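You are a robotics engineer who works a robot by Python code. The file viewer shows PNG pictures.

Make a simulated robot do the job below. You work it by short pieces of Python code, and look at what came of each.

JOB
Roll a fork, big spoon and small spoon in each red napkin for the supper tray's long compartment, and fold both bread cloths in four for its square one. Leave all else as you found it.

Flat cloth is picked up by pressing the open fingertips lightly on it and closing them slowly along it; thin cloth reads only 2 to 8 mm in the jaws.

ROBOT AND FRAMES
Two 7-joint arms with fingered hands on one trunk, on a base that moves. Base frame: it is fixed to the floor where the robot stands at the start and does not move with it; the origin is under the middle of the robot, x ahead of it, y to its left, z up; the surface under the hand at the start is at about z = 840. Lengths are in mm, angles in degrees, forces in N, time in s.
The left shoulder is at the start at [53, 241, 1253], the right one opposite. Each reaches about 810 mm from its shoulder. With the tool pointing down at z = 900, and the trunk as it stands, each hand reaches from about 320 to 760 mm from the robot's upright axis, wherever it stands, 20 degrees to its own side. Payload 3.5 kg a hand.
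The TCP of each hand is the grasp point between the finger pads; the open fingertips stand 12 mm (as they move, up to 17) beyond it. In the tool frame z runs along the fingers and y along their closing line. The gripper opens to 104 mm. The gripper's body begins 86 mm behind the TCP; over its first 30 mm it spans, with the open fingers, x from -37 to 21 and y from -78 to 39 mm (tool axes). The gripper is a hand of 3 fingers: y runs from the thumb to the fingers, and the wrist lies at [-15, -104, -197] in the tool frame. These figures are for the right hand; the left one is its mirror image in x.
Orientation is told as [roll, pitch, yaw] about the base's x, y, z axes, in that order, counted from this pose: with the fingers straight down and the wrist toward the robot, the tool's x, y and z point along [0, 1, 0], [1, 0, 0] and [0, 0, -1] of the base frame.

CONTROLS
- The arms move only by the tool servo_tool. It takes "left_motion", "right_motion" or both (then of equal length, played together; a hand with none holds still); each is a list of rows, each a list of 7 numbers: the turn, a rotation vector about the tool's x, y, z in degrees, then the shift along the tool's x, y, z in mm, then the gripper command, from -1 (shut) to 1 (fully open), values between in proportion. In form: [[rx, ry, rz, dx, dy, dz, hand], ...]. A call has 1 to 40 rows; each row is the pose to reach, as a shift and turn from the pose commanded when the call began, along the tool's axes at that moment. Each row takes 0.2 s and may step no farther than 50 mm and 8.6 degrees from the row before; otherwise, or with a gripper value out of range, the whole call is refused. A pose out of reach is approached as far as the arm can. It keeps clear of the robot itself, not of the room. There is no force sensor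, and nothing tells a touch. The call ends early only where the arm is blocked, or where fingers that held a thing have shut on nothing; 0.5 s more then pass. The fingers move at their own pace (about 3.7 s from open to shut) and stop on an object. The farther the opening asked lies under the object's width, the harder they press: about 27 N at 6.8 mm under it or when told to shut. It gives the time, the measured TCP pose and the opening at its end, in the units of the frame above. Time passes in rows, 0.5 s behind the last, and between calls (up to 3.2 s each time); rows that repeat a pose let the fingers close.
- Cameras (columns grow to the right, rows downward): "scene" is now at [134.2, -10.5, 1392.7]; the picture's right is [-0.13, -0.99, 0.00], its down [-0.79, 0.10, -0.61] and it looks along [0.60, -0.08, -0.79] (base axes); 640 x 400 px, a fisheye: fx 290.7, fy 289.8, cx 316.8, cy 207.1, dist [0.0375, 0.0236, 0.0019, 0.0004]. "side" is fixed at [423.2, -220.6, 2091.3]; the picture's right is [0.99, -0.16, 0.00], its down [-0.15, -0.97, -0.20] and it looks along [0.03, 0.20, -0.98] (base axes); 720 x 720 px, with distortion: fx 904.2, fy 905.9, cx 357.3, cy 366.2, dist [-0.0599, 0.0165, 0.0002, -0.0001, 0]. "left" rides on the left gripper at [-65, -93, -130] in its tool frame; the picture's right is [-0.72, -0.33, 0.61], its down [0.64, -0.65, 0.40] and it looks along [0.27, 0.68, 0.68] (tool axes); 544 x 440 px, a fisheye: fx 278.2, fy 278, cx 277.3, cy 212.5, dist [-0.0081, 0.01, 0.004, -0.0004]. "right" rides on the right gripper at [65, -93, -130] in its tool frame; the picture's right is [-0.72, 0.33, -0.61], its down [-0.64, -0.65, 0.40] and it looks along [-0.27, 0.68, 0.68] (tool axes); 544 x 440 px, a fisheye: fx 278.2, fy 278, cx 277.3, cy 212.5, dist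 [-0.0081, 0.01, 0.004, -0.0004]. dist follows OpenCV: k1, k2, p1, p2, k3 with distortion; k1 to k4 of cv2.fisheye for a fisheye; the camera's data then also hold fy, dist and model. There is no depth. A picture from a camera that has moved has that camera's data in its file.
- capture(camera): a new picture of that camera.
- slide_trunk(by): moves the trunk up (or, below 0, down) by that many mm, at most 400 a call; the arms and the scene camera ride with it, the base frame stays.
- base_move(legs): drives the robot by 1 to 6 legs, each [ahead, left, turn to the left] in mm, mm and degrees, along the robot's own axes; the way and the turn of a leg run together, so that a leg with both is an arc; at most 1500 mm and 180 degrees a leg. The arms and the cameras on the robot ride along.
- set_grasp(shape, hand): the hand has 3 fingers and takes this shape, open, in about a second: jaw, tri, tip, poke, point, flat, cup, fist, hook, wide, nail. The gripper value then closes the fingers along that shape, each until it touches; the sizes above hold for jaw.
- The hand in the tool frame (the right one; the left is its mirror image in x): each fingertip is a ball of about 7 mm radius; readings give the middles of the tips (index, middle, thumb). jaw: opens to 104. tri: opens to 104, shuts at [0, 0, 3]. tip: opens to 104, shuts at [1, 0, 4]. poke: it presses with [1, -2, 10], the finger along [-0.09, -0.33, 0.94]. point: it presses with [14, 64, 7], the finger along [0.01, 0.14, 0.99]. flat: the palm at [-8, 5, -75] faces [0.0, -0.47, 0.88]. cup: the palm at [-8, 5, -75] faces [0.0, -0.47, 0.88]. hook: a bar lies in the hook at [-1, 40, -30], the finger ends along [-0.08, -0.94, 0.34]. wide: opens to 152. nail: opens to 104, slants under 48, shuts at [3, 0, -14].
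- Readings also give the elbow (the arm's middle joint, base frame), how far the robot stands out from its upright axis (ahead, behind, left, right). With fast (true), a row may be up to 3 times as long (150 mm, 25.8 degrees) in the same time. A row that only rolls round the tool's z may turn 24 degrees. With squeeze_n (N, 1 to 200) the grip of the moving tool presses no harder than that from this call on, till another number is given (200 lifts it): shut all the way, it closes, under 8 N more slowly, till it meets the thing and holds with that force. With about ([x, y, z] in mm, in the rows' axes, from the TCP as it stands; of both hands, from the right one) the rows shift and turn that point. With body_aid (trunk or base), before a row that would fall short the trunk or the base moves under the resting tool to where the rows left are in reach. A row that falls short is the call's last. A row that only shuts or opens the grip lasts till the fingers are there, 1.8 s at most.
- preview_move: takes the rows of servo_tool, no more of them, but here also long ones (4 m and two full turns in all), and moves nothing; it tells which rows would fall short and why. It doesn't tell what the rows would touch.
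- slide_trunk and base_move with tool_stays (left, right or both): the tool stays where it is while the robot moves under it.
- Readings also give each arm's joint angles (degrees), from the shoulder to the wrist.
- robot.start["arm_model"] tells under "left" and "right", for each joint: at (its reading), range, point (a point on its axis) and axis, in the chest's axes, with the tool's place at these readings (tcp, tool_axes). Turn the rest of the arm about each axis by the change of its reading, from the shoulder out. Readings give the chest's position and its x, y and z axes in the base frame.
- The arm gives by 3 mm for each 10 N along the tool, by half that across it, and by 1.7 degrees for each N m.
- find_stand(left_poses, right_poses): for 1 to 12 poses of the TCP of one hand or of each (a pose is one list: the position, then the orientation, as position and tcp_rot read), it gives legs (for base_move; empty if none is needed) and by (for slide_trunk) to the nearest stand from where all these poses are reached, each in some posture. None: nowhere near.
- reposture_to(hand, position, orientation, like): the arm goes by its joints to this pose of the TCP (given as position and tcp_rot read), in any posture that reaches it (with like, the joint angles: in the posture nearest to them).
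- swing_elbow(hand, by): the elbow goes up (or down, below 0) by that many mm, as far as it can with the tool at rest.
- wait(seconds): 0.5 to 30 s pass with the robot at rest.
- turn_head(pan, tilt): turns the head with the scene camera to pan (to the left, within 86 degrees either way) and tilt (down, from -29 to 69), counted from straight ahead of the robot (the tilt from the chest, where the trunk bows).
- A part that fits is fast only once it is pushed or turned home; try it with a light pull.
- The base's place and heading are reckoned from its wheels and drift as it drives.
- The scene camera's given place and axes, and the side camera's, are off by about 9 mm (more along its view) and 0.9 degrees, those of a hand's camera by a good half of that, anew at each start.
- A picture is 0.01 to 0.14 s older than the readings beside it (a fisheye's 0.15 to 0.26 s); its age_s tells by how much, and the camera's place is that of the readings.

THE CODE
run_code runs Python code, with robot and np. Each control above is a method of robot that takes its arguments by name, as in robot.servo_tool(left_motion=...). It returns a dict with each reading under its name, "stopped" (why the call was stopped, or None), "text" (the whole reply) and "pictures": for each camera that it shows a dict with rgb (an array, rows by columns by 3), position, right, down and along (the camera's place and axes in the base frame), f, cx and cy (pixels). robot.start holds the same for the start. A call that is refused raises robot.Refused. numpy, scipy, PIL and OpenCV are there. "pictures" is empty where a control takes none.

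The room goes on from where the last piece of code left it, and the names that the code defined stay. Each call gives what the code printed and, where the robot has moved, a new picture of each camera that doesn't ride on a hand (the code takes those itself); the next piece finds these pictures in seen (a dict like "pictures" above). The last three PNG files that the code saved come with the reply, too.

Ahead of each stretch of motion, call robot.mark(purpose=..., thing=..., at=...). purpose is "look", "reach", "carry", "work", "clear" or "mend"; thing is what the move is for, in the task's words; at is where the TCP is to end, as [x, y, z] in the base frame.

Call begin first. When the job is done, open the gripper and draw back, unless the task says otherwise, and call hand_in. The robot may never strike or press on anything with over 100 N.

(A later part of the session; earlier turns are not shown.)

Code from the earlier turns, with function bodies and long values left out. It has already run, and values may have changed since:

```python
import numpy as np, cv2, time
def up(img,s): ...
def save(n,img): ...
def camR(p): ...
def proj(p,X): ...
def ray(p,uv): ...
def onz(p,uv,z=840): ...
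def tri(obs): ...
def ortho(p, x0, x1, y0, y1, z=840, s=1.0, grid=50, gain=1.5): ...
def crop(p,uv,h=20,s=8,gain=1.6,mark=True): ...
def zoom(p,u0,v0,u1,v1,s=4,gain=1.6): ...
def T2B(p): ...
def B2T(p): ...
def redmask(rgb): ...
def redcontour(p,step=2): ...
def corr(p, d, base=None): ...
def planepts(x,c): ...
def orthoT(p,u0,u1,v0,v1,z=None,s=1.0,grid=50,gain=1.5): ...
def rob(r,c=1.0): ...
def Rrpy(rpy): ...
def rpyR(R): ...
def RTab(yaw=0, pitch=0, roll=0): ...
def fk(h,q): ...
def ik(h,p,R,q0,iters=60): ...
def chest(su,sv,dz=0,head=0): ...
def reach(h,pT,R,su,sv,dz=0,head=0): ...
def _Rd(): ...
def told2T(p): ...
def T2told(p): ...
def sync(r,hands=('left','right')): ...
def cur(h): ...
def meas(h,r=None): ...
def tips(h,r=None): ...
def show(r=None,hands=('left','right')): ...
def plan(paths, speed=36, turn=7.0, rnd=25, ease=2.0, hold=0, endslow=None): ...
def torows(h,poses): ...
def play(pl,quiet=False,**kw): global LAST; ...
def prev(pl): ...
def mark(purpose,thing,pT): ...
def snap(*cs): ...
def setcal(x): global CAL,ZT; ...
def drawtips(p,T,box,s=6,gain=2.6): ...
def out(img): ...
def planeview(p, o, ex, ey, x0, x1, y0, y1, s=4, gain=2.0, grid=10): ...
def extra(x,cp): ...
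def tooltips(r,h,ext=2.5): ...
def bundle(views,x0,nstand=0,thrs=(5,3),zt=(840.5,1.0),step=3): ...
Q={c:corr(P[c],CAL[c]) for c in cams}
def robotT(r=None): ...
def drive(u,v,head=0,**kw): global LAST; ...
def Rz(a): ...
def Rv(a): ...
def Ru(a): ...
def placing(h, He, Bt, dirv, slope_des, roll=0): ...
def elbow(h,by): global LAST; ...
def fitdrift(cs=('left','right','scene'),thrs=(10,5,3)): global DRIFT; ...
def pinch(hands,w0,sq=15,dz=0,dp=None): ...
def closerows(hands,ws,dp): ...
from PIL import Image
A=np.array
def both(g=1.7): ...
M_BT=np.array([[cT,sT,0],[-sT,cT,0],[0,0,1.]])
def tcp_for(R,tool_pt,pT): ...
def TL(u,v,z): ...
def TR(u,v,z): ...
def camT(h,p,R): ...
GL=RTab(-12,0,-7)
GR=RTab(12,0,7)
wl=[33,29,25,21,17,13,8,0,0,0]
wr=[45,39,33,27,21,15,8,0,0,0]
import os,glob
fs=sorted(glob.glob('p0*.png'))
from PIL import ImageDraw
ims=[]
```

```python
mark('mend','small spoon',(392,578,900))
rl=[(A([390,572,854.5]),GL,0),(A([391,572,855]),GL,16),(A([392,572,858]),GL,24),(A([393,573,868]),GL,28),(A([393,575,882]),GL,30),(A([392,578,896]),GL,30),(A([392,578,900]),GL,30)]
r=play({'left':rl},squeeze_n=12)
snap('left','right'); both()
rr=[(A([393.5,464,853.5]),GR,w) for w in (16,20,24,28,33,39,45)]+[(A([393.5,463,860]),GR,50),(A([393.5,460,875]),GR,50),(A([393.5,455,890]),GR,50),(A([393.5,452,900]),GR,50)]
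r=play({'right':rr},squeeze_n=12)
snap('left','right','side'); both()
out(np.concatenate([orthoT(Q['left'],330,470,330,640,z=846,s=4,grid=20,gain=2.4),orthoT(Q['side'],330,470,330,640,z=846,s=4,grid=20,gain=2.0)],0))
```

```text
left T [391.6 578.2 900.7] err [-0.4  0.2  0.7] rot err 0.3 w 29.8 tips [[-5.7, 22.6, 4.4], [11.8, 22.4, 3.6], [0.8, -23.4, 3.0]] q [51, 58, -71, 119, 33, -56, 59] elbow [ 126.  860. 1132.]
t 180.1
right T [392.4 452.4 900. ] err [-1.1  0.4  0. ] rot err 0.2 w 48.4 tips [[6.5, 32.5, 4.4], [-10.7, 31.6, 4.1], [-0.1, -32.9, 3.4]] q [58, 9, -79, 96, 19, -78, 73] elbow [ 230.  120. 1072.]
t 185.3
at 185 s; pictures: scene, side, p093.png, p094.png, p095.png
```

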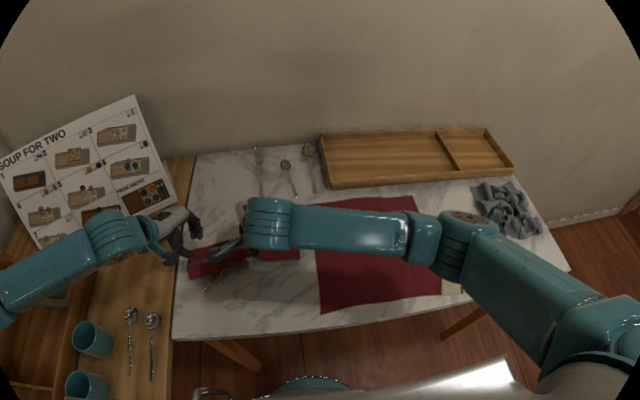

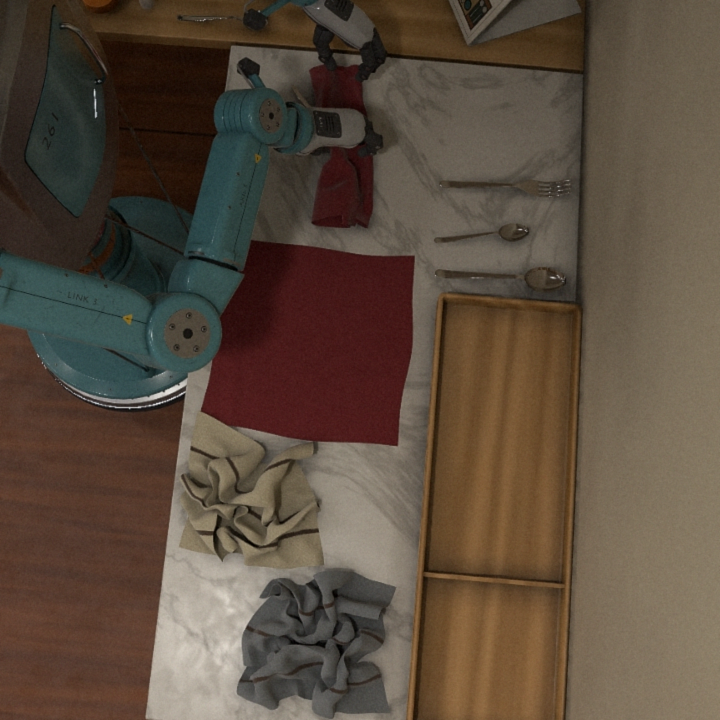

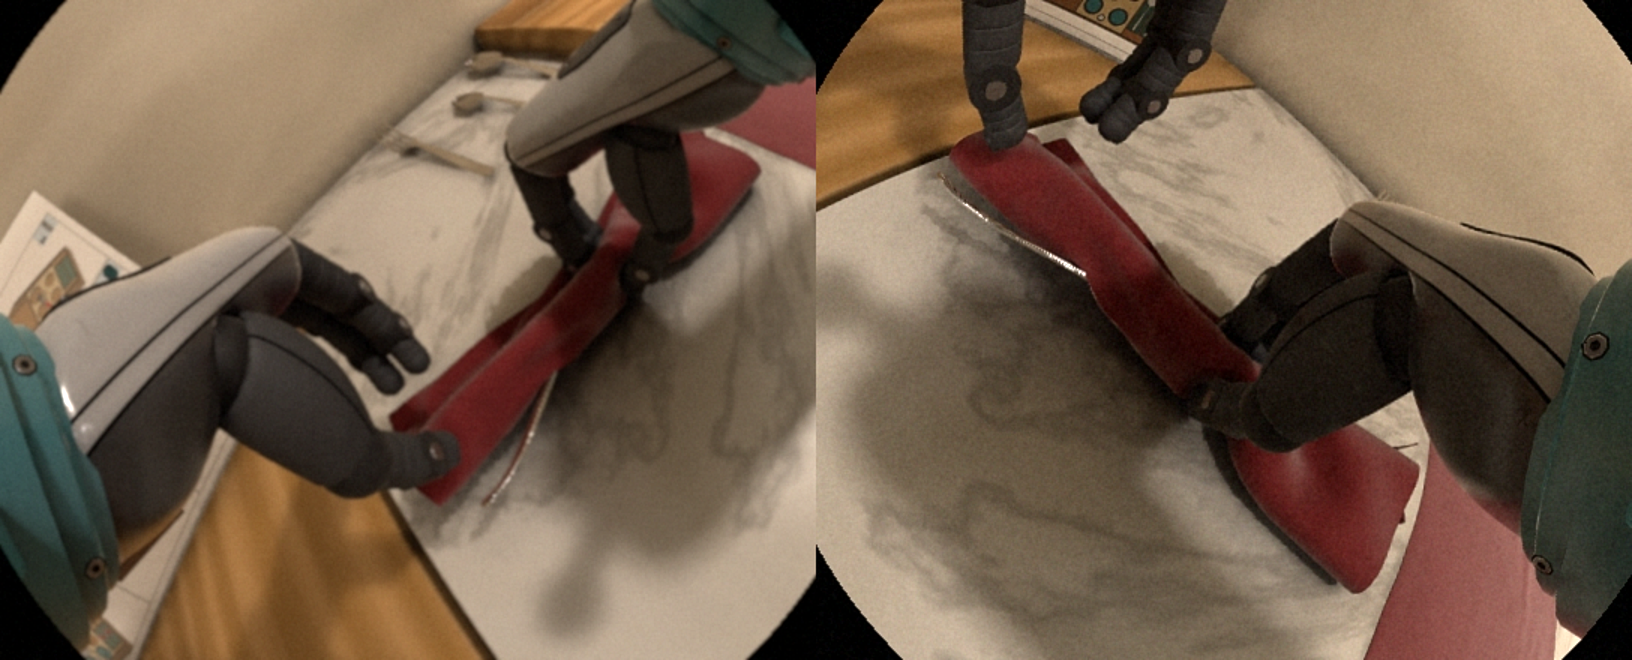

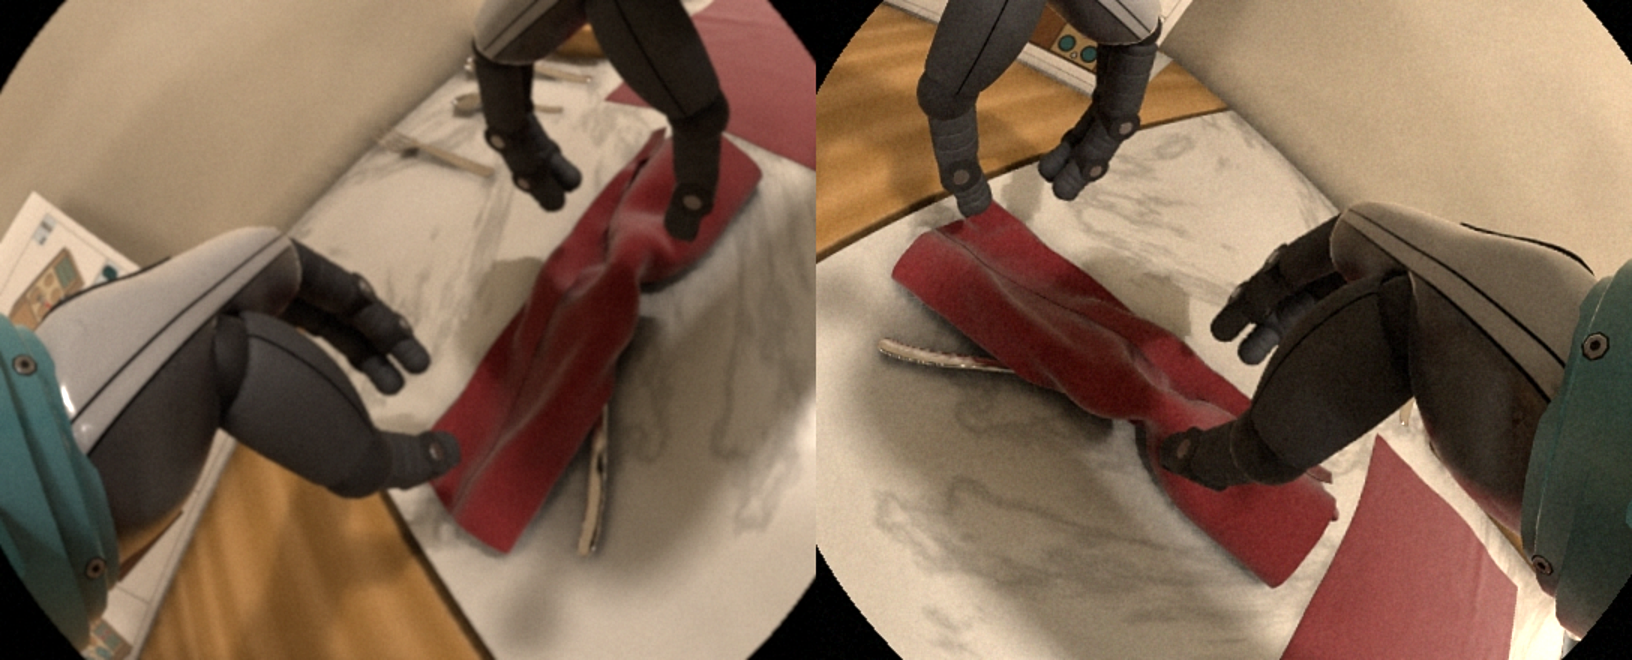

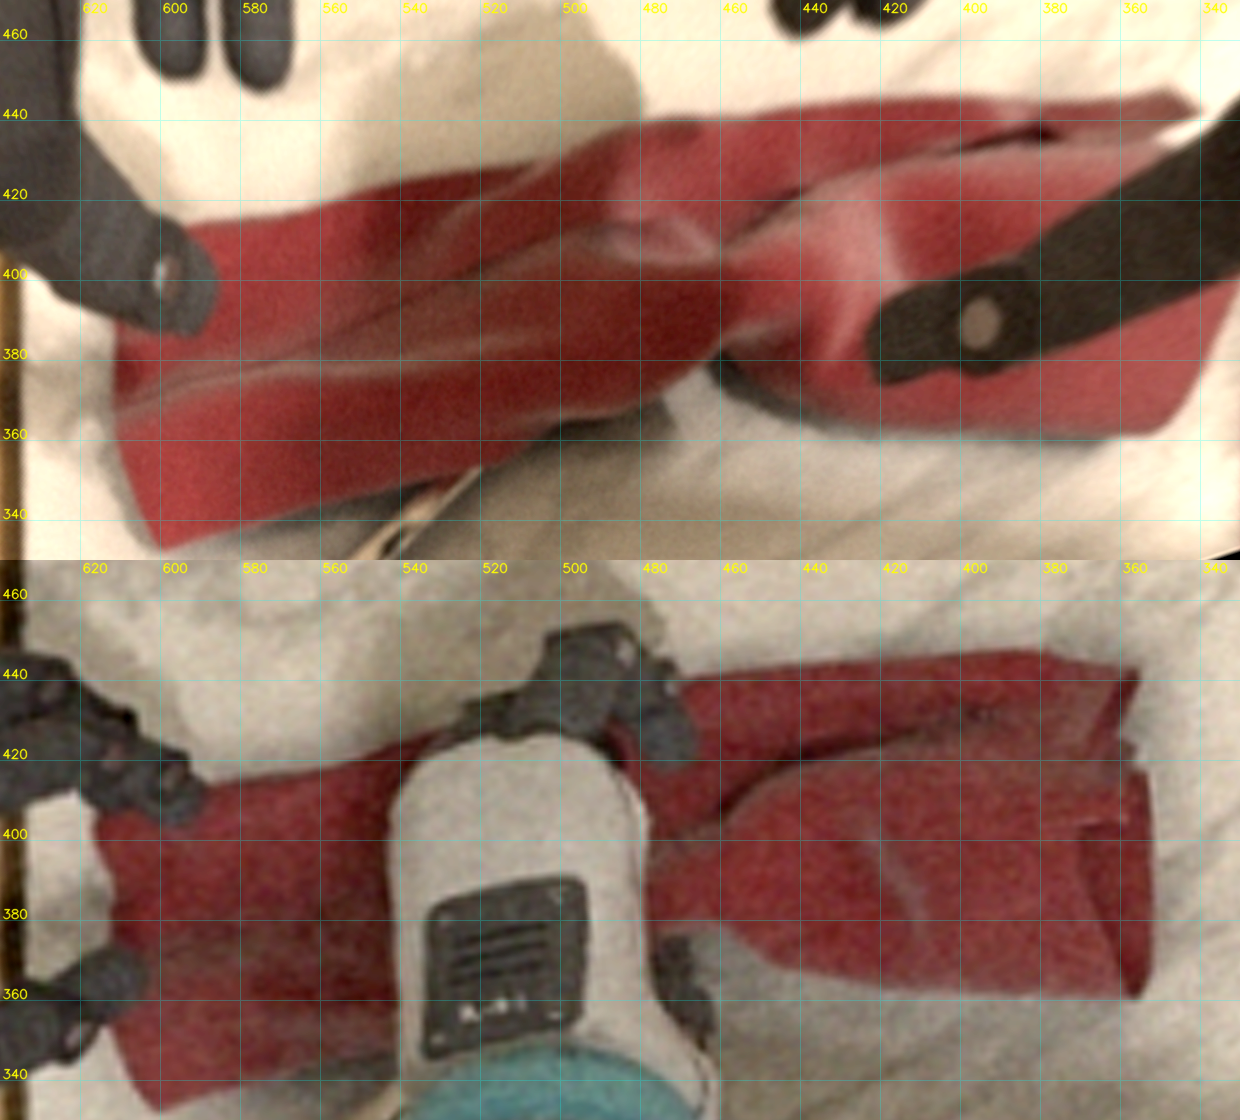

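```python
snap('left','right','side','scene')
out(np.concatenate([zoom(Q['left'],270,70,530,390,s=3.3,gain=2.6),zoom(Q['right'],40,110,360,430,s=3.3,gain=2.0)],1))
out(np.concatenate([orthoT(Q['left'],300,470,330,640,z=846,s=3.6,grid=20,gain=2.4),orthoT(Q['right'],300,470,330,640,z=846,s=3.6,grid=20,gain=2.0)],0))
```

```text
at 185 s; pictures: p096.png, p097.png
```

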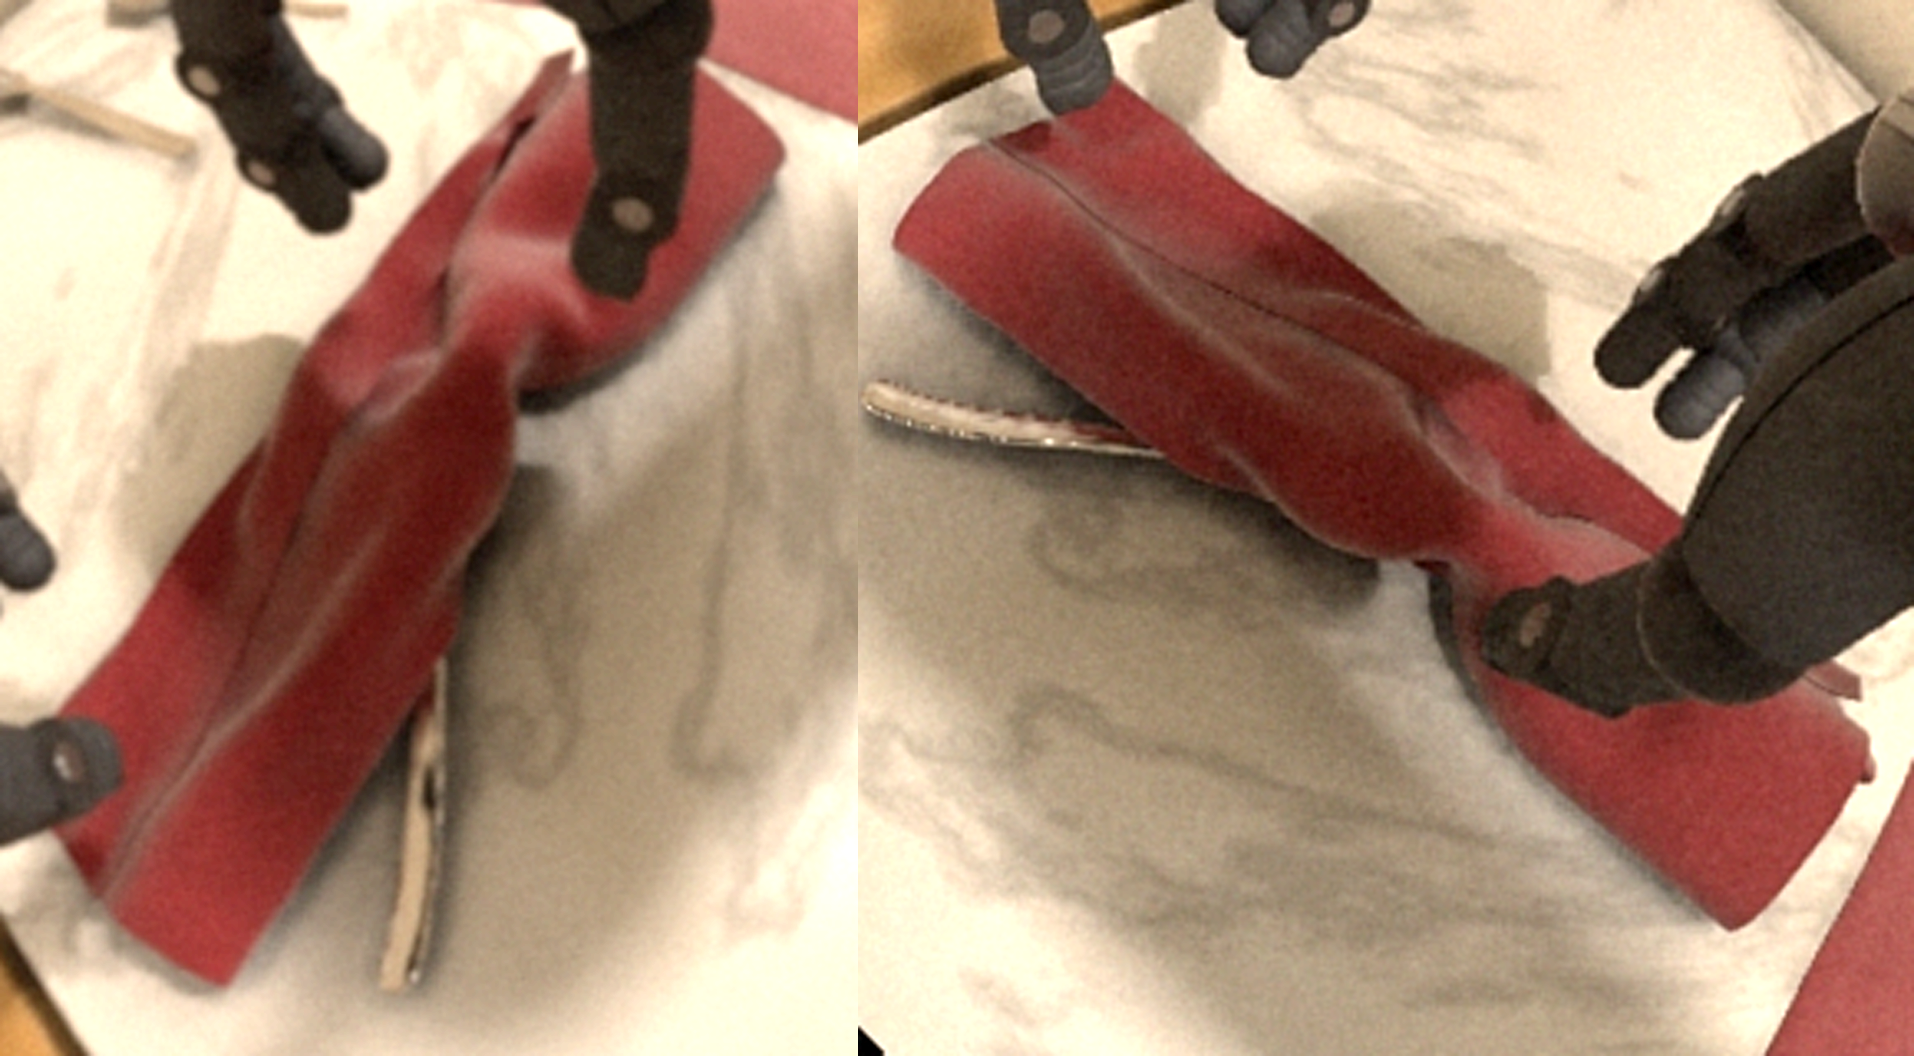

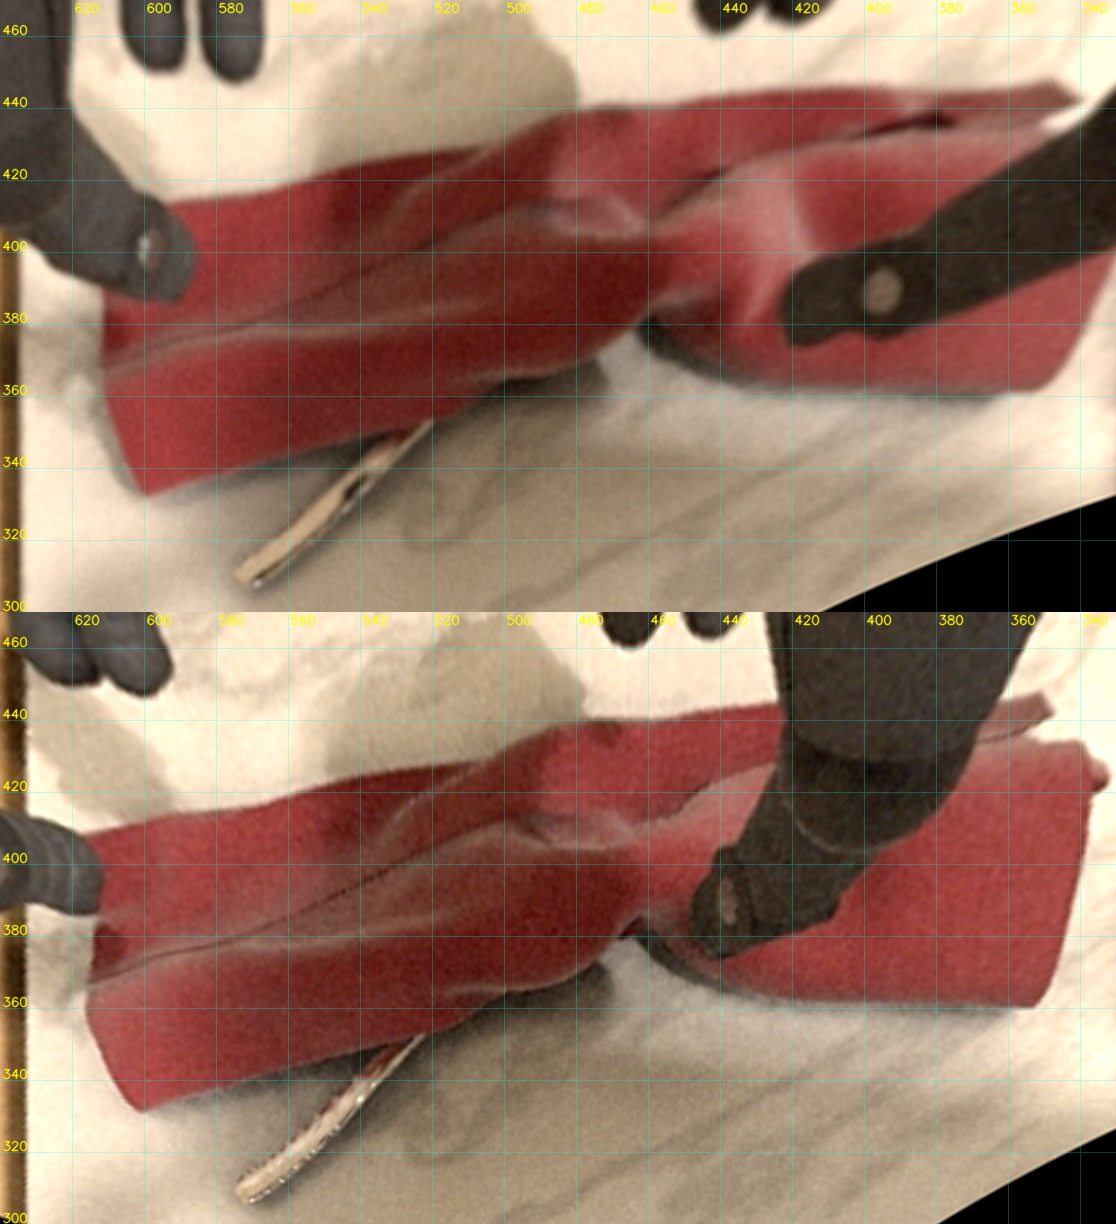

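```python
def byfing(u,v,z,w,pit,yaw=0,roll=0):
    R=RTab(yaw,pit,roll); return (tcp_for(R,(0,7+w/2,4),(u,v,z)),R,w)
def bythumb(u,v,z,w,pit,yaw=0,roll=0):
    R=RTab(yaw,pit,roll); return (tcp_for(R,(0,-8-w/2,2.7),(u,v,z)),R,w)
mark('mend','red napkin',(450,374,853))
pl=plan({'left':[byfing(410,592,890,18,16,-4,-2),byfing(404,597,868,13,24)],'right':[byfing(436,392,895,24,16,4,2),byfing(440,374,868,13,24)]},speed=20)
L_=[(404,860,13,24),(405,855,13,24),(409,852,13,23),(416,850.2,13,22),(424,849.8,16.5,19),(432,849.8,20,16),(440,849.8,23.5,13),(447,849.8,27,10),(454,849.8,30.5,7),(460,849.8,34,4),(460,849.8,34,1),(460,849.8,34,-1.8)]
R_=[(440,860,13,24),(440,855,13,24),(440,851.5,13,24),(442,849.9,13,23),(447,849.7,16.5,21),(453,849.7,20,18),(459,849.7,23.5,15),(465,849.7,27,12),(470,849.7,30.5,8),(475,849.7,34,4),(475,849.7,34,1),(475,849.7,34,-1.8)]
pl['left']+=[byfing(u,597,z,w,p) for u,z,w,p in L_]; pl['right']+=[byfing(u,374,z,w,p) for u,z,w,p in R_]
prev(pl)
r=play({h:pl[h][:-2] for h in pl},squeeze_n=22)
print(tips('left'),tips('right'))
snap('left','right','side','scene'); both()
out(np.concatenate([orthoT(Q['left'],320,500,330,640,z=846,s=3.4,grid=20,gain=2.4),orthoT(Q['right'],320,500,330,640,z=846,s=3.4,grid=20,gain=2.0)],0))
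```

```text
21 rows: every row is in reach
left fingertips at the last pose, as now bent (base frame): [[594.0, 460.0, 850.0], [598.0, 477.0, 850.0], [552.0, 478.0, 849.0]]
right fingertips at the last pose, as now bent (base frame): [[564.0, 250.0, 850.0], [560.0, 234.0, 850.0], [500.0, 261.0, 849.0]]
left T [436.2 596.8 855.3] err [-0.2 -0.2 -0.2] rot err 0.2 w 33.8 tips [[-6.1, 24.2, 4.3], [10.5, 24.4, 4.2], [0.4, -25.1, 3.2]] q [55, 47, -74, 103, 32, -64, 63] elbow [ 166.  820. 1113.]
right T [450.8 374.1 855.9] err [-0.5  0.1  0.5] rot err 0.2 w 32.2 tips [[4.8, 24.3, 3.7], [-11.4, 24.2, 3.4], [-0.2, -24.5, 3.5]] q [60, 11, -78, 82, 23, -77, 72] elbow [ 235.  109. 1082.]
t 189.7
[[459.98513735 590.66636025 849.24980782]
 [460.21338517 607.26620199 849.30599683]
 [410.90655121 597.23800098 853.94618103]] [[474.83128557 378.9325292  850.59767879]
 [474.75664718 362.73250411 850.90364662]
 [426.15345459 373.91672491 854.03140542]]
at 190 s; pictures: scene, side, p098.png, p099.png
```

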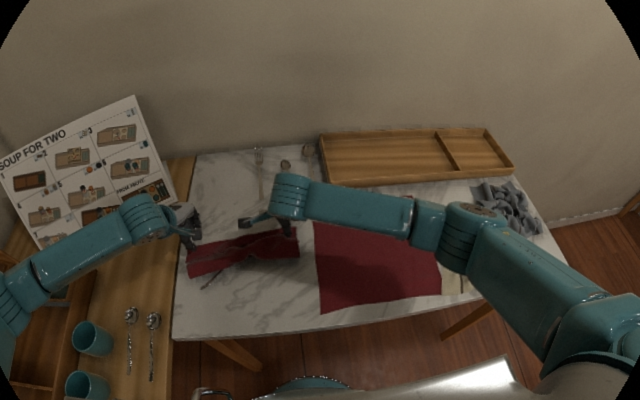

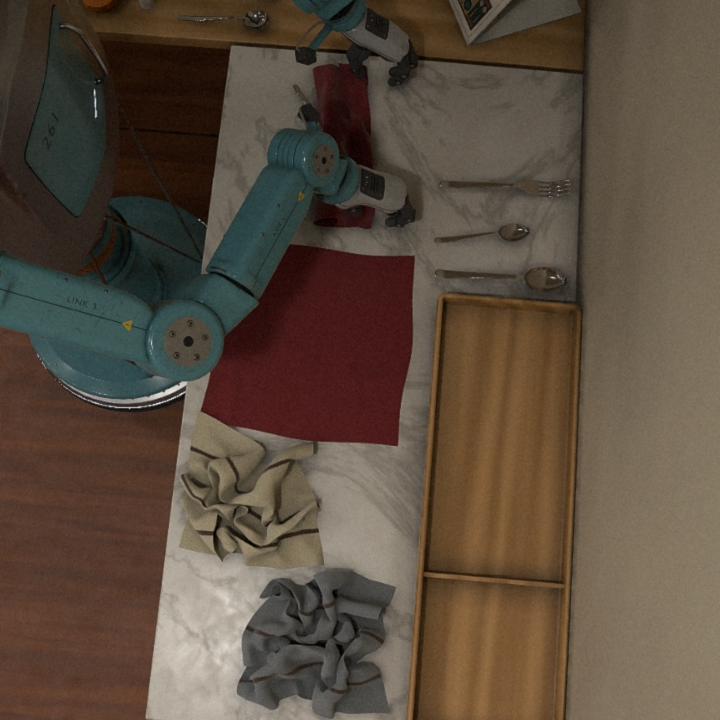

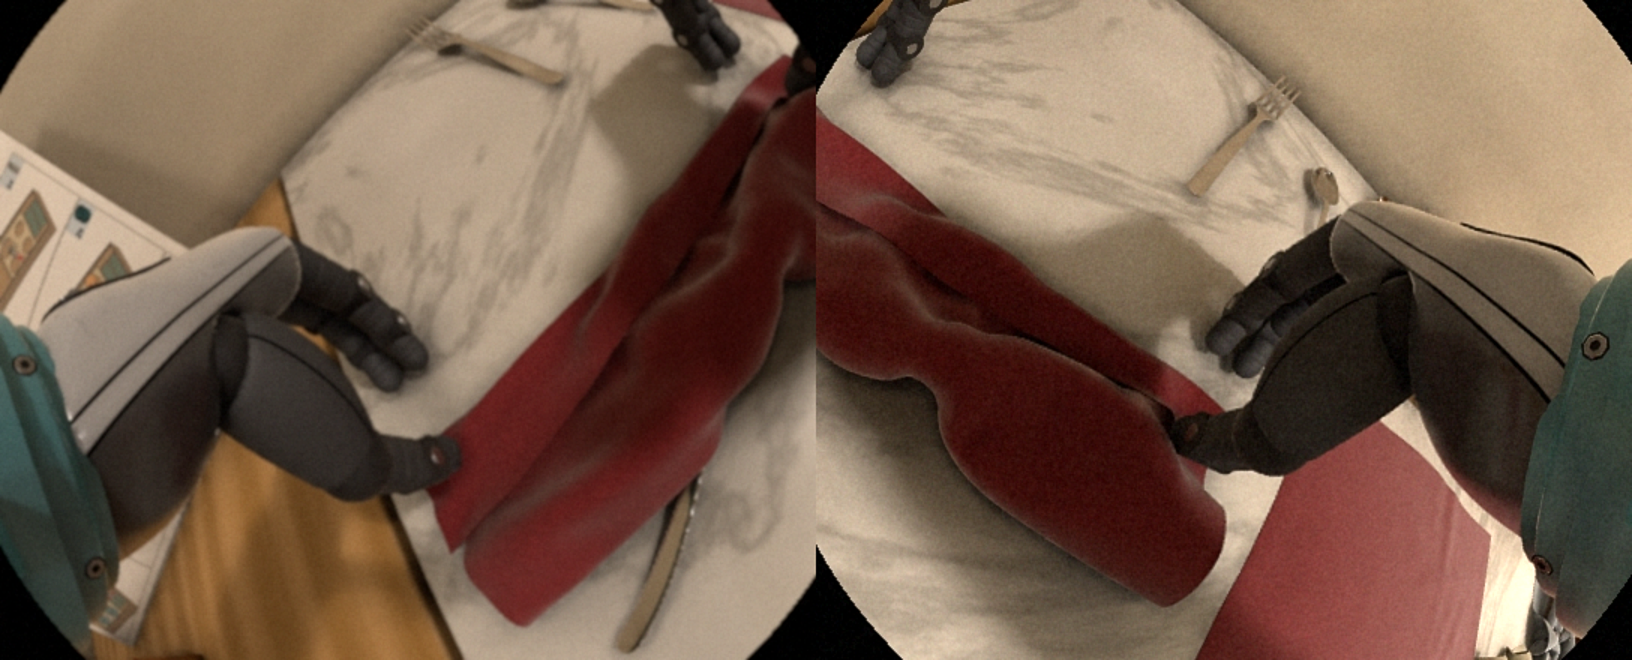

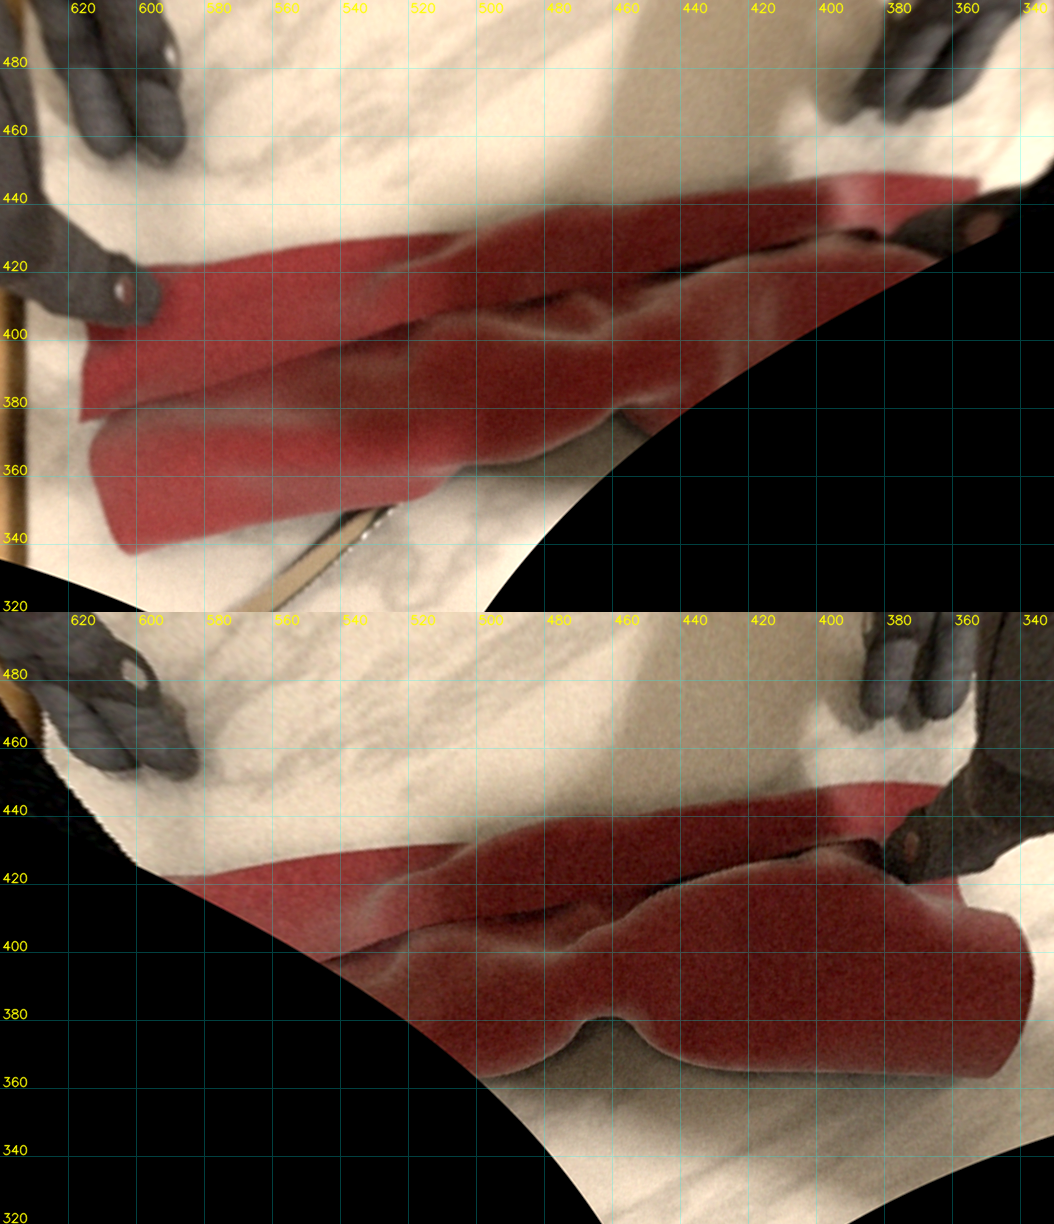

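```python
mark('mend','red napkin',(388,585,852))
pl=plan({'left':[byfing(455,595,866,31,2),byfing(430,588,872,28,0),byfing(419,585,862,27,0)],
         'right':[byfing(474,374,868,34,3),byfing(455,372,895,34,2),byfing(440,370,905,34,0)]},speed=18)
pr=pl['right'][-1]
L_=[byfing(418.5,585,z,27,0) for z in (855,851,849,848.5)]
pl['left']+=L_; pl['right']+=[pr]*4
r=play(pl,squeeze_n=22)
print(tips('left'))
snap('left'); a=zoom(Q['left'],190,160,400,370,s=4,gain=2.4)
p0=L_[-1][0]; R0=L_[-1][1]
ws=[23.5,20,16.5,13,6,0,0]
us=[-1.7,-3.5,-5,-6,-7,-7,-7]
r=play({'left':[(p0+A([d,0,0]),R0,w) for d,w in zip(us,ws)]},squeeze_n=22)
snap('left','right'); out(np.concatenate([a,zoom(Q['left'],190,160,400,370,s=4,gain=2.4)],1)); both()
```

```text
left T [398.  584.7 854.1] err [-0.  -0.3  1.6] rot err 0.3 w 25.1 tips [[-5.7, 19.6, 4.1], [10.5, 21.3, 3.8], [0.0, -22.0, 3.0]] q [51, 50, -76, 114, 21, -67, 72] elbow [ 146.  832. 1106.]
right T [415.4 370.1 909. ] err [-0.6  0.1  0. ] rot err 0.1 w 32.2 tips [[4.8, 24.3, 3.7], [-11.4, 24.2, 3.4], [-0.2, -24.5, 3.5]] q [61, 15, -78, 100, 22, -89, 78] elbow [ 237.   86. 1089.]
t 191.8
[[417.57120372 578.96834594 849.95152978]
 [419.29505754 595.16686177 850.18904381]
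 [375.98337257 584.73123905 851.17683089]]
left T [391.4 584.4 852.7] err [ 0.4 -0.6  0.2] rot err 14.6 w 4.7 tips [[-8.1, 5.1, 1.3], [11.4, 5.8, 1.5], [-0.2, -1.4, 0.5]] q [50, 50, -76, 115, 20, -67, 73] elbow [ 144.  834. 1105.]
t 193.9
at 194 s; pictures: scene, side, p100.png, p101.png
```

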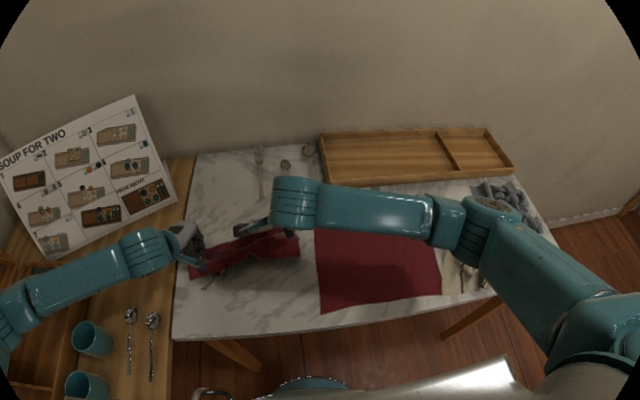

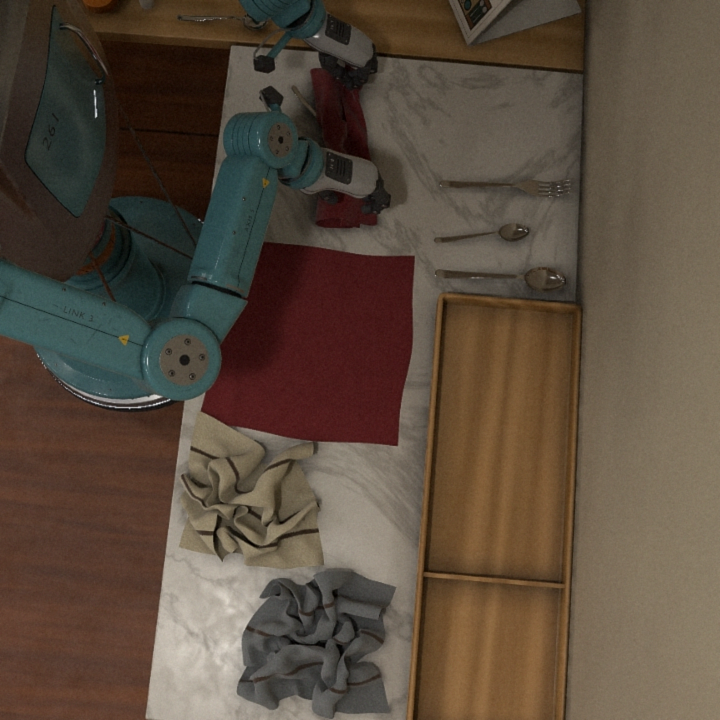

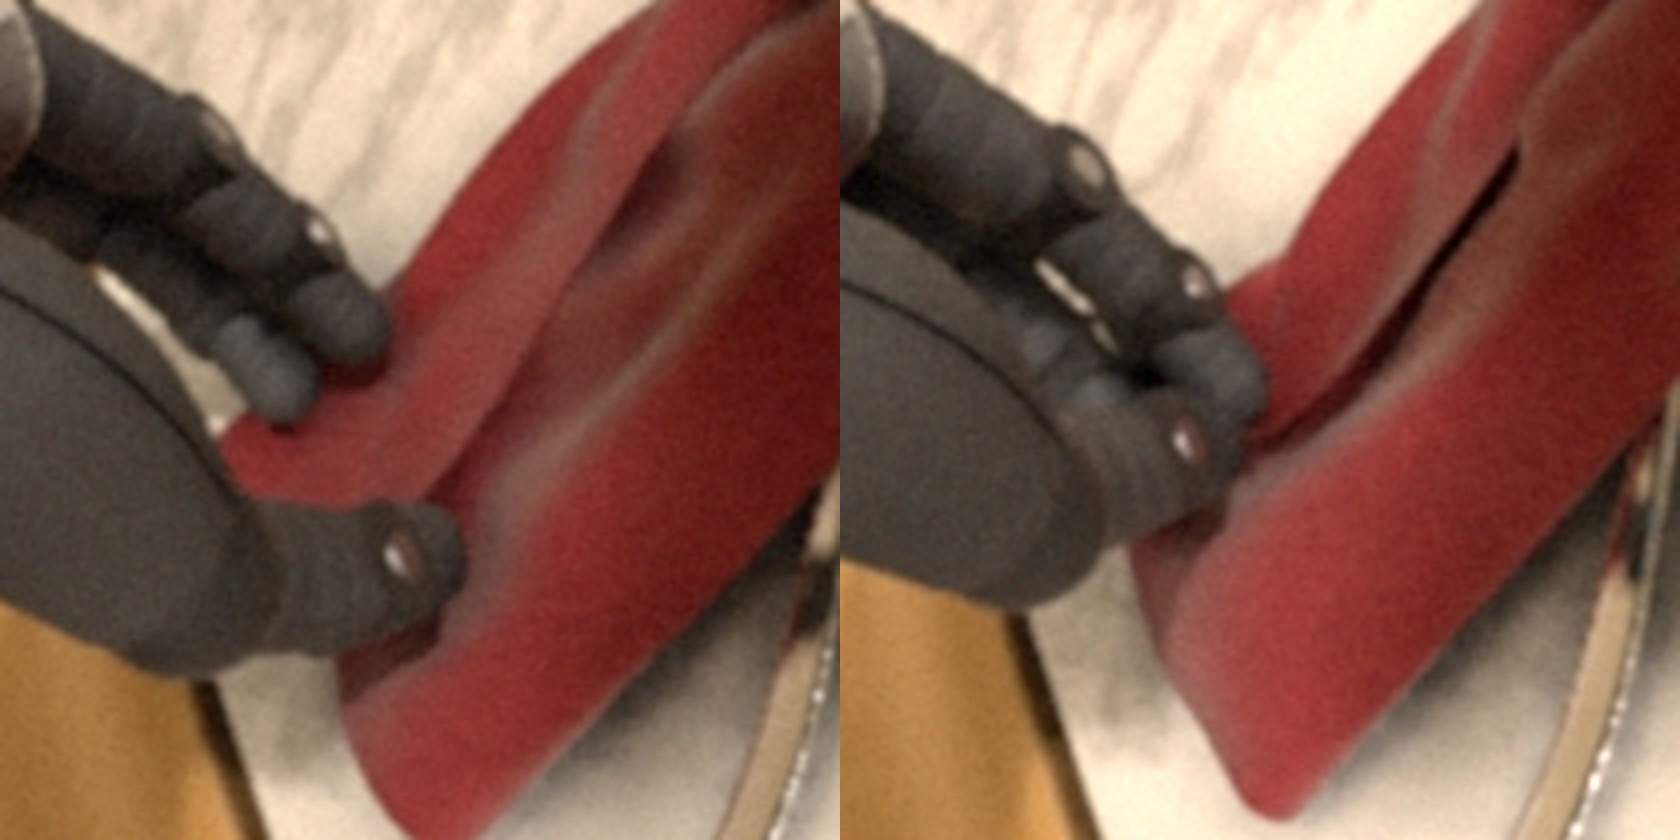

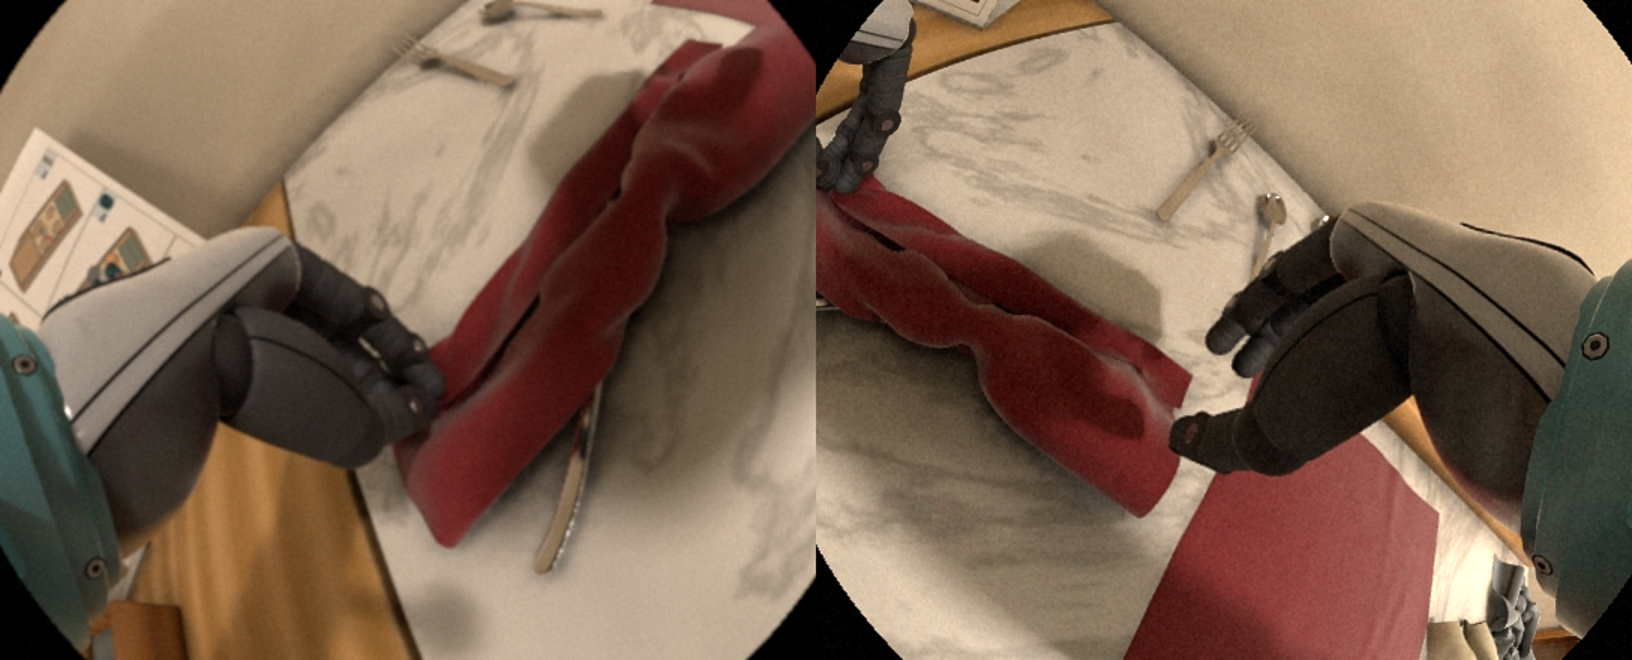

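```python
R0=np.array([[0,1,0],[1,0,0],[0,0,-1.]])
import types
names=set()
for k,f in list(globals().items()):
    if isinstance(f,types.FunctionType) and f.__globals__ is globals():
        def nm(c):
            s=set(c.co_names)
            for x in c.co_consts:
                if isinstance(x,types.CodeType): s|=nm(x)
            return s
        names|={n for n in nm(f.__code__) if n in globals() and not isinstance(globals()[n],(types.FunctionType,types.ModuleType))}
print(sorted(names))
print(np.round(M_BT@RTab(0,0,0),3), np.round(M_BT@cur('left')[1],3), np.round(M_BT@meas('left')[1],3))
```

```text
['AM', 'CAL', 'CH', 'CMD', 'CN', 'DRIFT', 'LAST', 'LOG', 'M_BT', 'P', 'Q', 'R0', 'RL', 'RR', 'RT', 'Rot', 'SEEDS', 'SIG', 'Slerp', 'TIPOBS', 'U', 'V', 'WID', 'Z', 'ZT', '_c', '_n', 'cKDTree', 'cams', 'pairs', 'robot', 'th', 'x']
[[-0.  1.  0.]
 [ 1. -0.  0.]
 [ 0.  0. -1.]] [[-0.  1.  0.]
 [ 1. -0.  0.]
 [ 0.  0. -1.]] [[ 0.001  1.    -0.003]
 [ 1.    -0.001 -0.003]
 [-0.003 -0.003 -1.   ]]
at 194 s; pictures: none, as the robot has not moved
```

```python
R00=RTab(0,0,0)
r=play({'left':[(A([391,585,z]),R00,0) for z in (856,862,868,874)]},squeeze_n=22)
snap('left','right'); out(np.concatenate([zoom(Q['left'],190,120,440,370,s=3.6,gain=2.4),zoom(Q['right'],0,30,250,280,s=3.6,gain=2.0)],1))
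```

```text
left T [390.3 584.5 873.9] err [-0.7 -0.5 -0.1] rot err 0.3 w 3.4 tips [[-2.3, 6.4, 3.2], [10.8, 5.8, 2.3], [3.1, -0.1, -0.7]] q [52, 52, -75, 118, 23, -70, 72] elbow [ 145.  838. 1113.]
t 195.9
at 196 s; pictures: scene, side, p102.png
```

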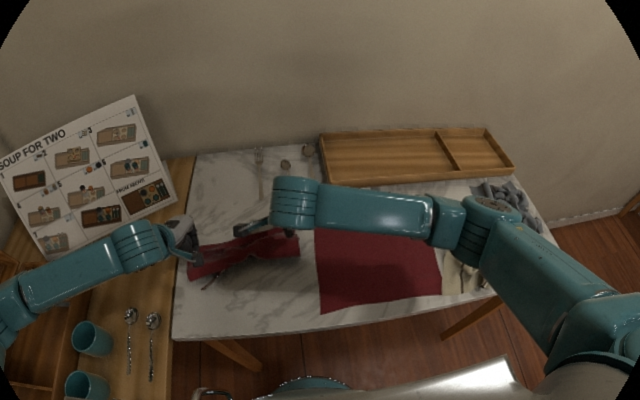

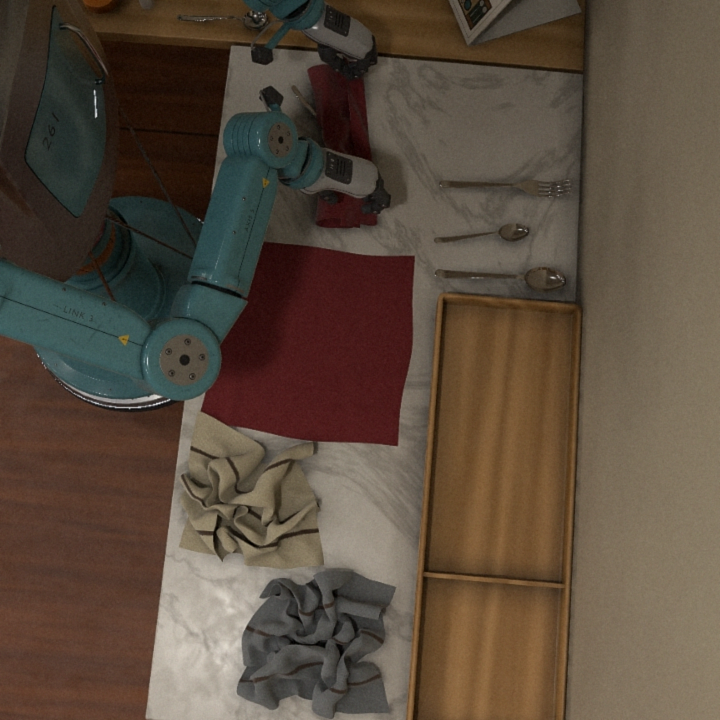

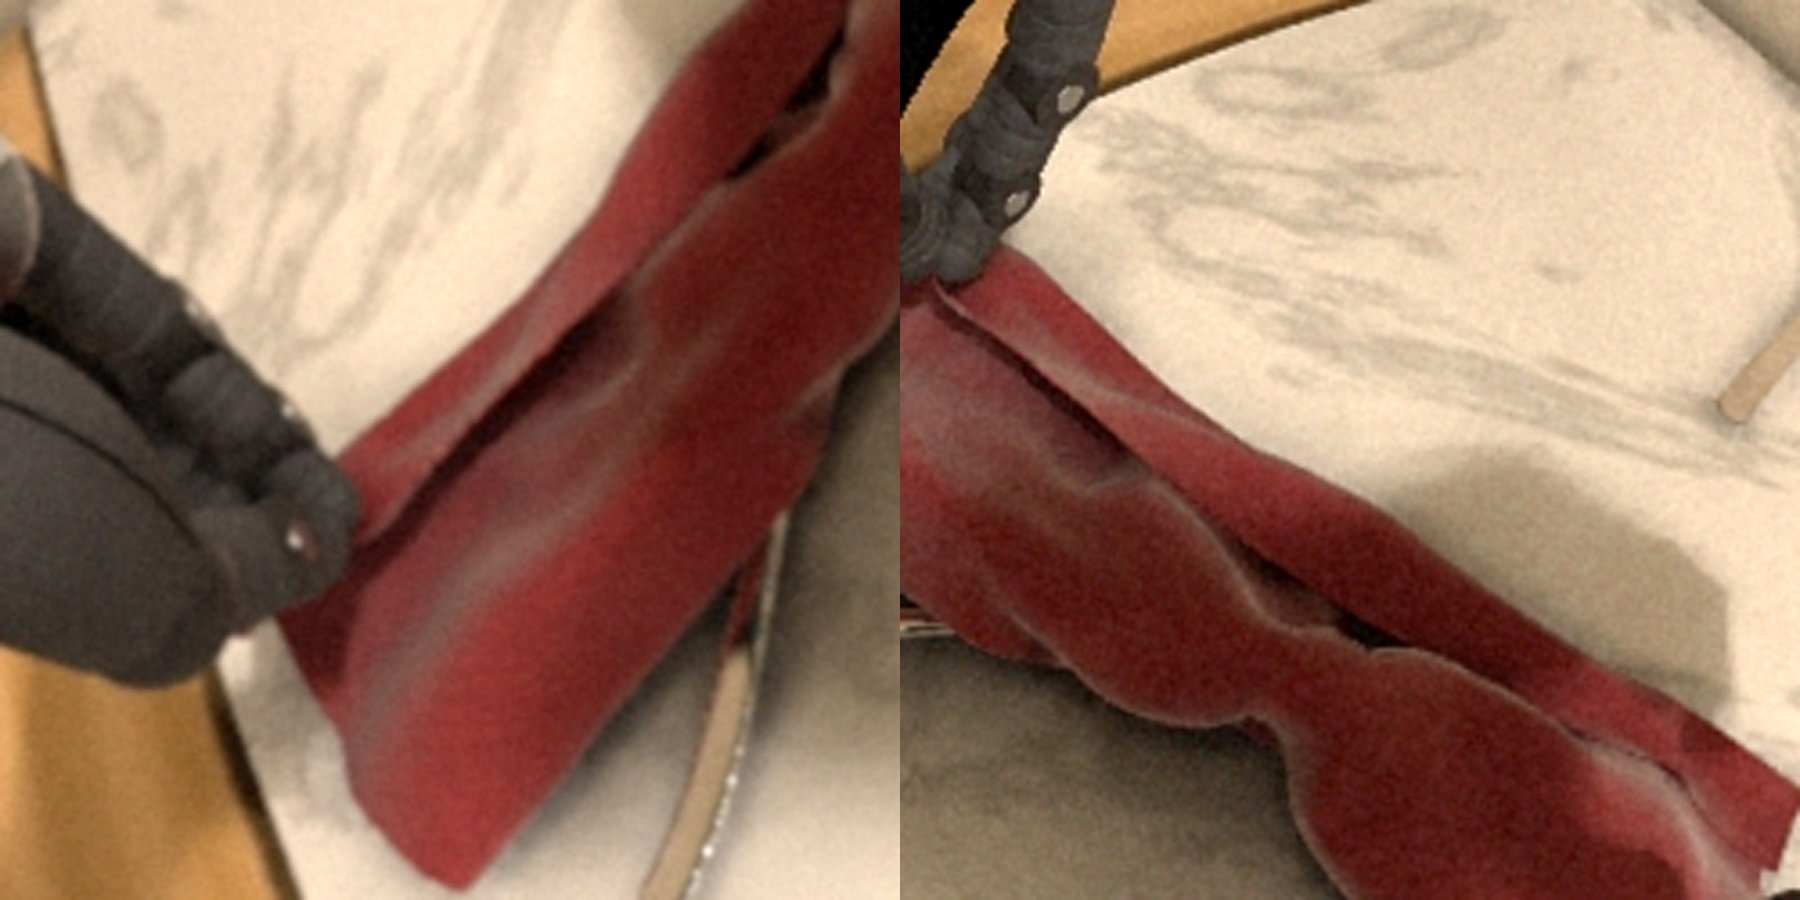

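```python
r=play({'left':[(A(p),R00,0) for p in [(390,585,882),(388,585,891),(385,585,900),(381,585,909),(376,585,917),(371,585,923)]]},squeeze_n=27)
snap('left','right'); both()
```

```text
left T [370.5 584.8 923.4] err [-0.5 -0.2  0.4] rot err 0.2 w 1.6 tips [[-6.0, 3.0, 2.9], [10.8, 5.8, 2.3], [1.8, 1.2, -1.0]] q [54, 55, -72, 128, 28, -78, 72] elbow [ 141.  851. 1131.]
t 198.4
at 199 s; pictures: scene, side, p103.png
```

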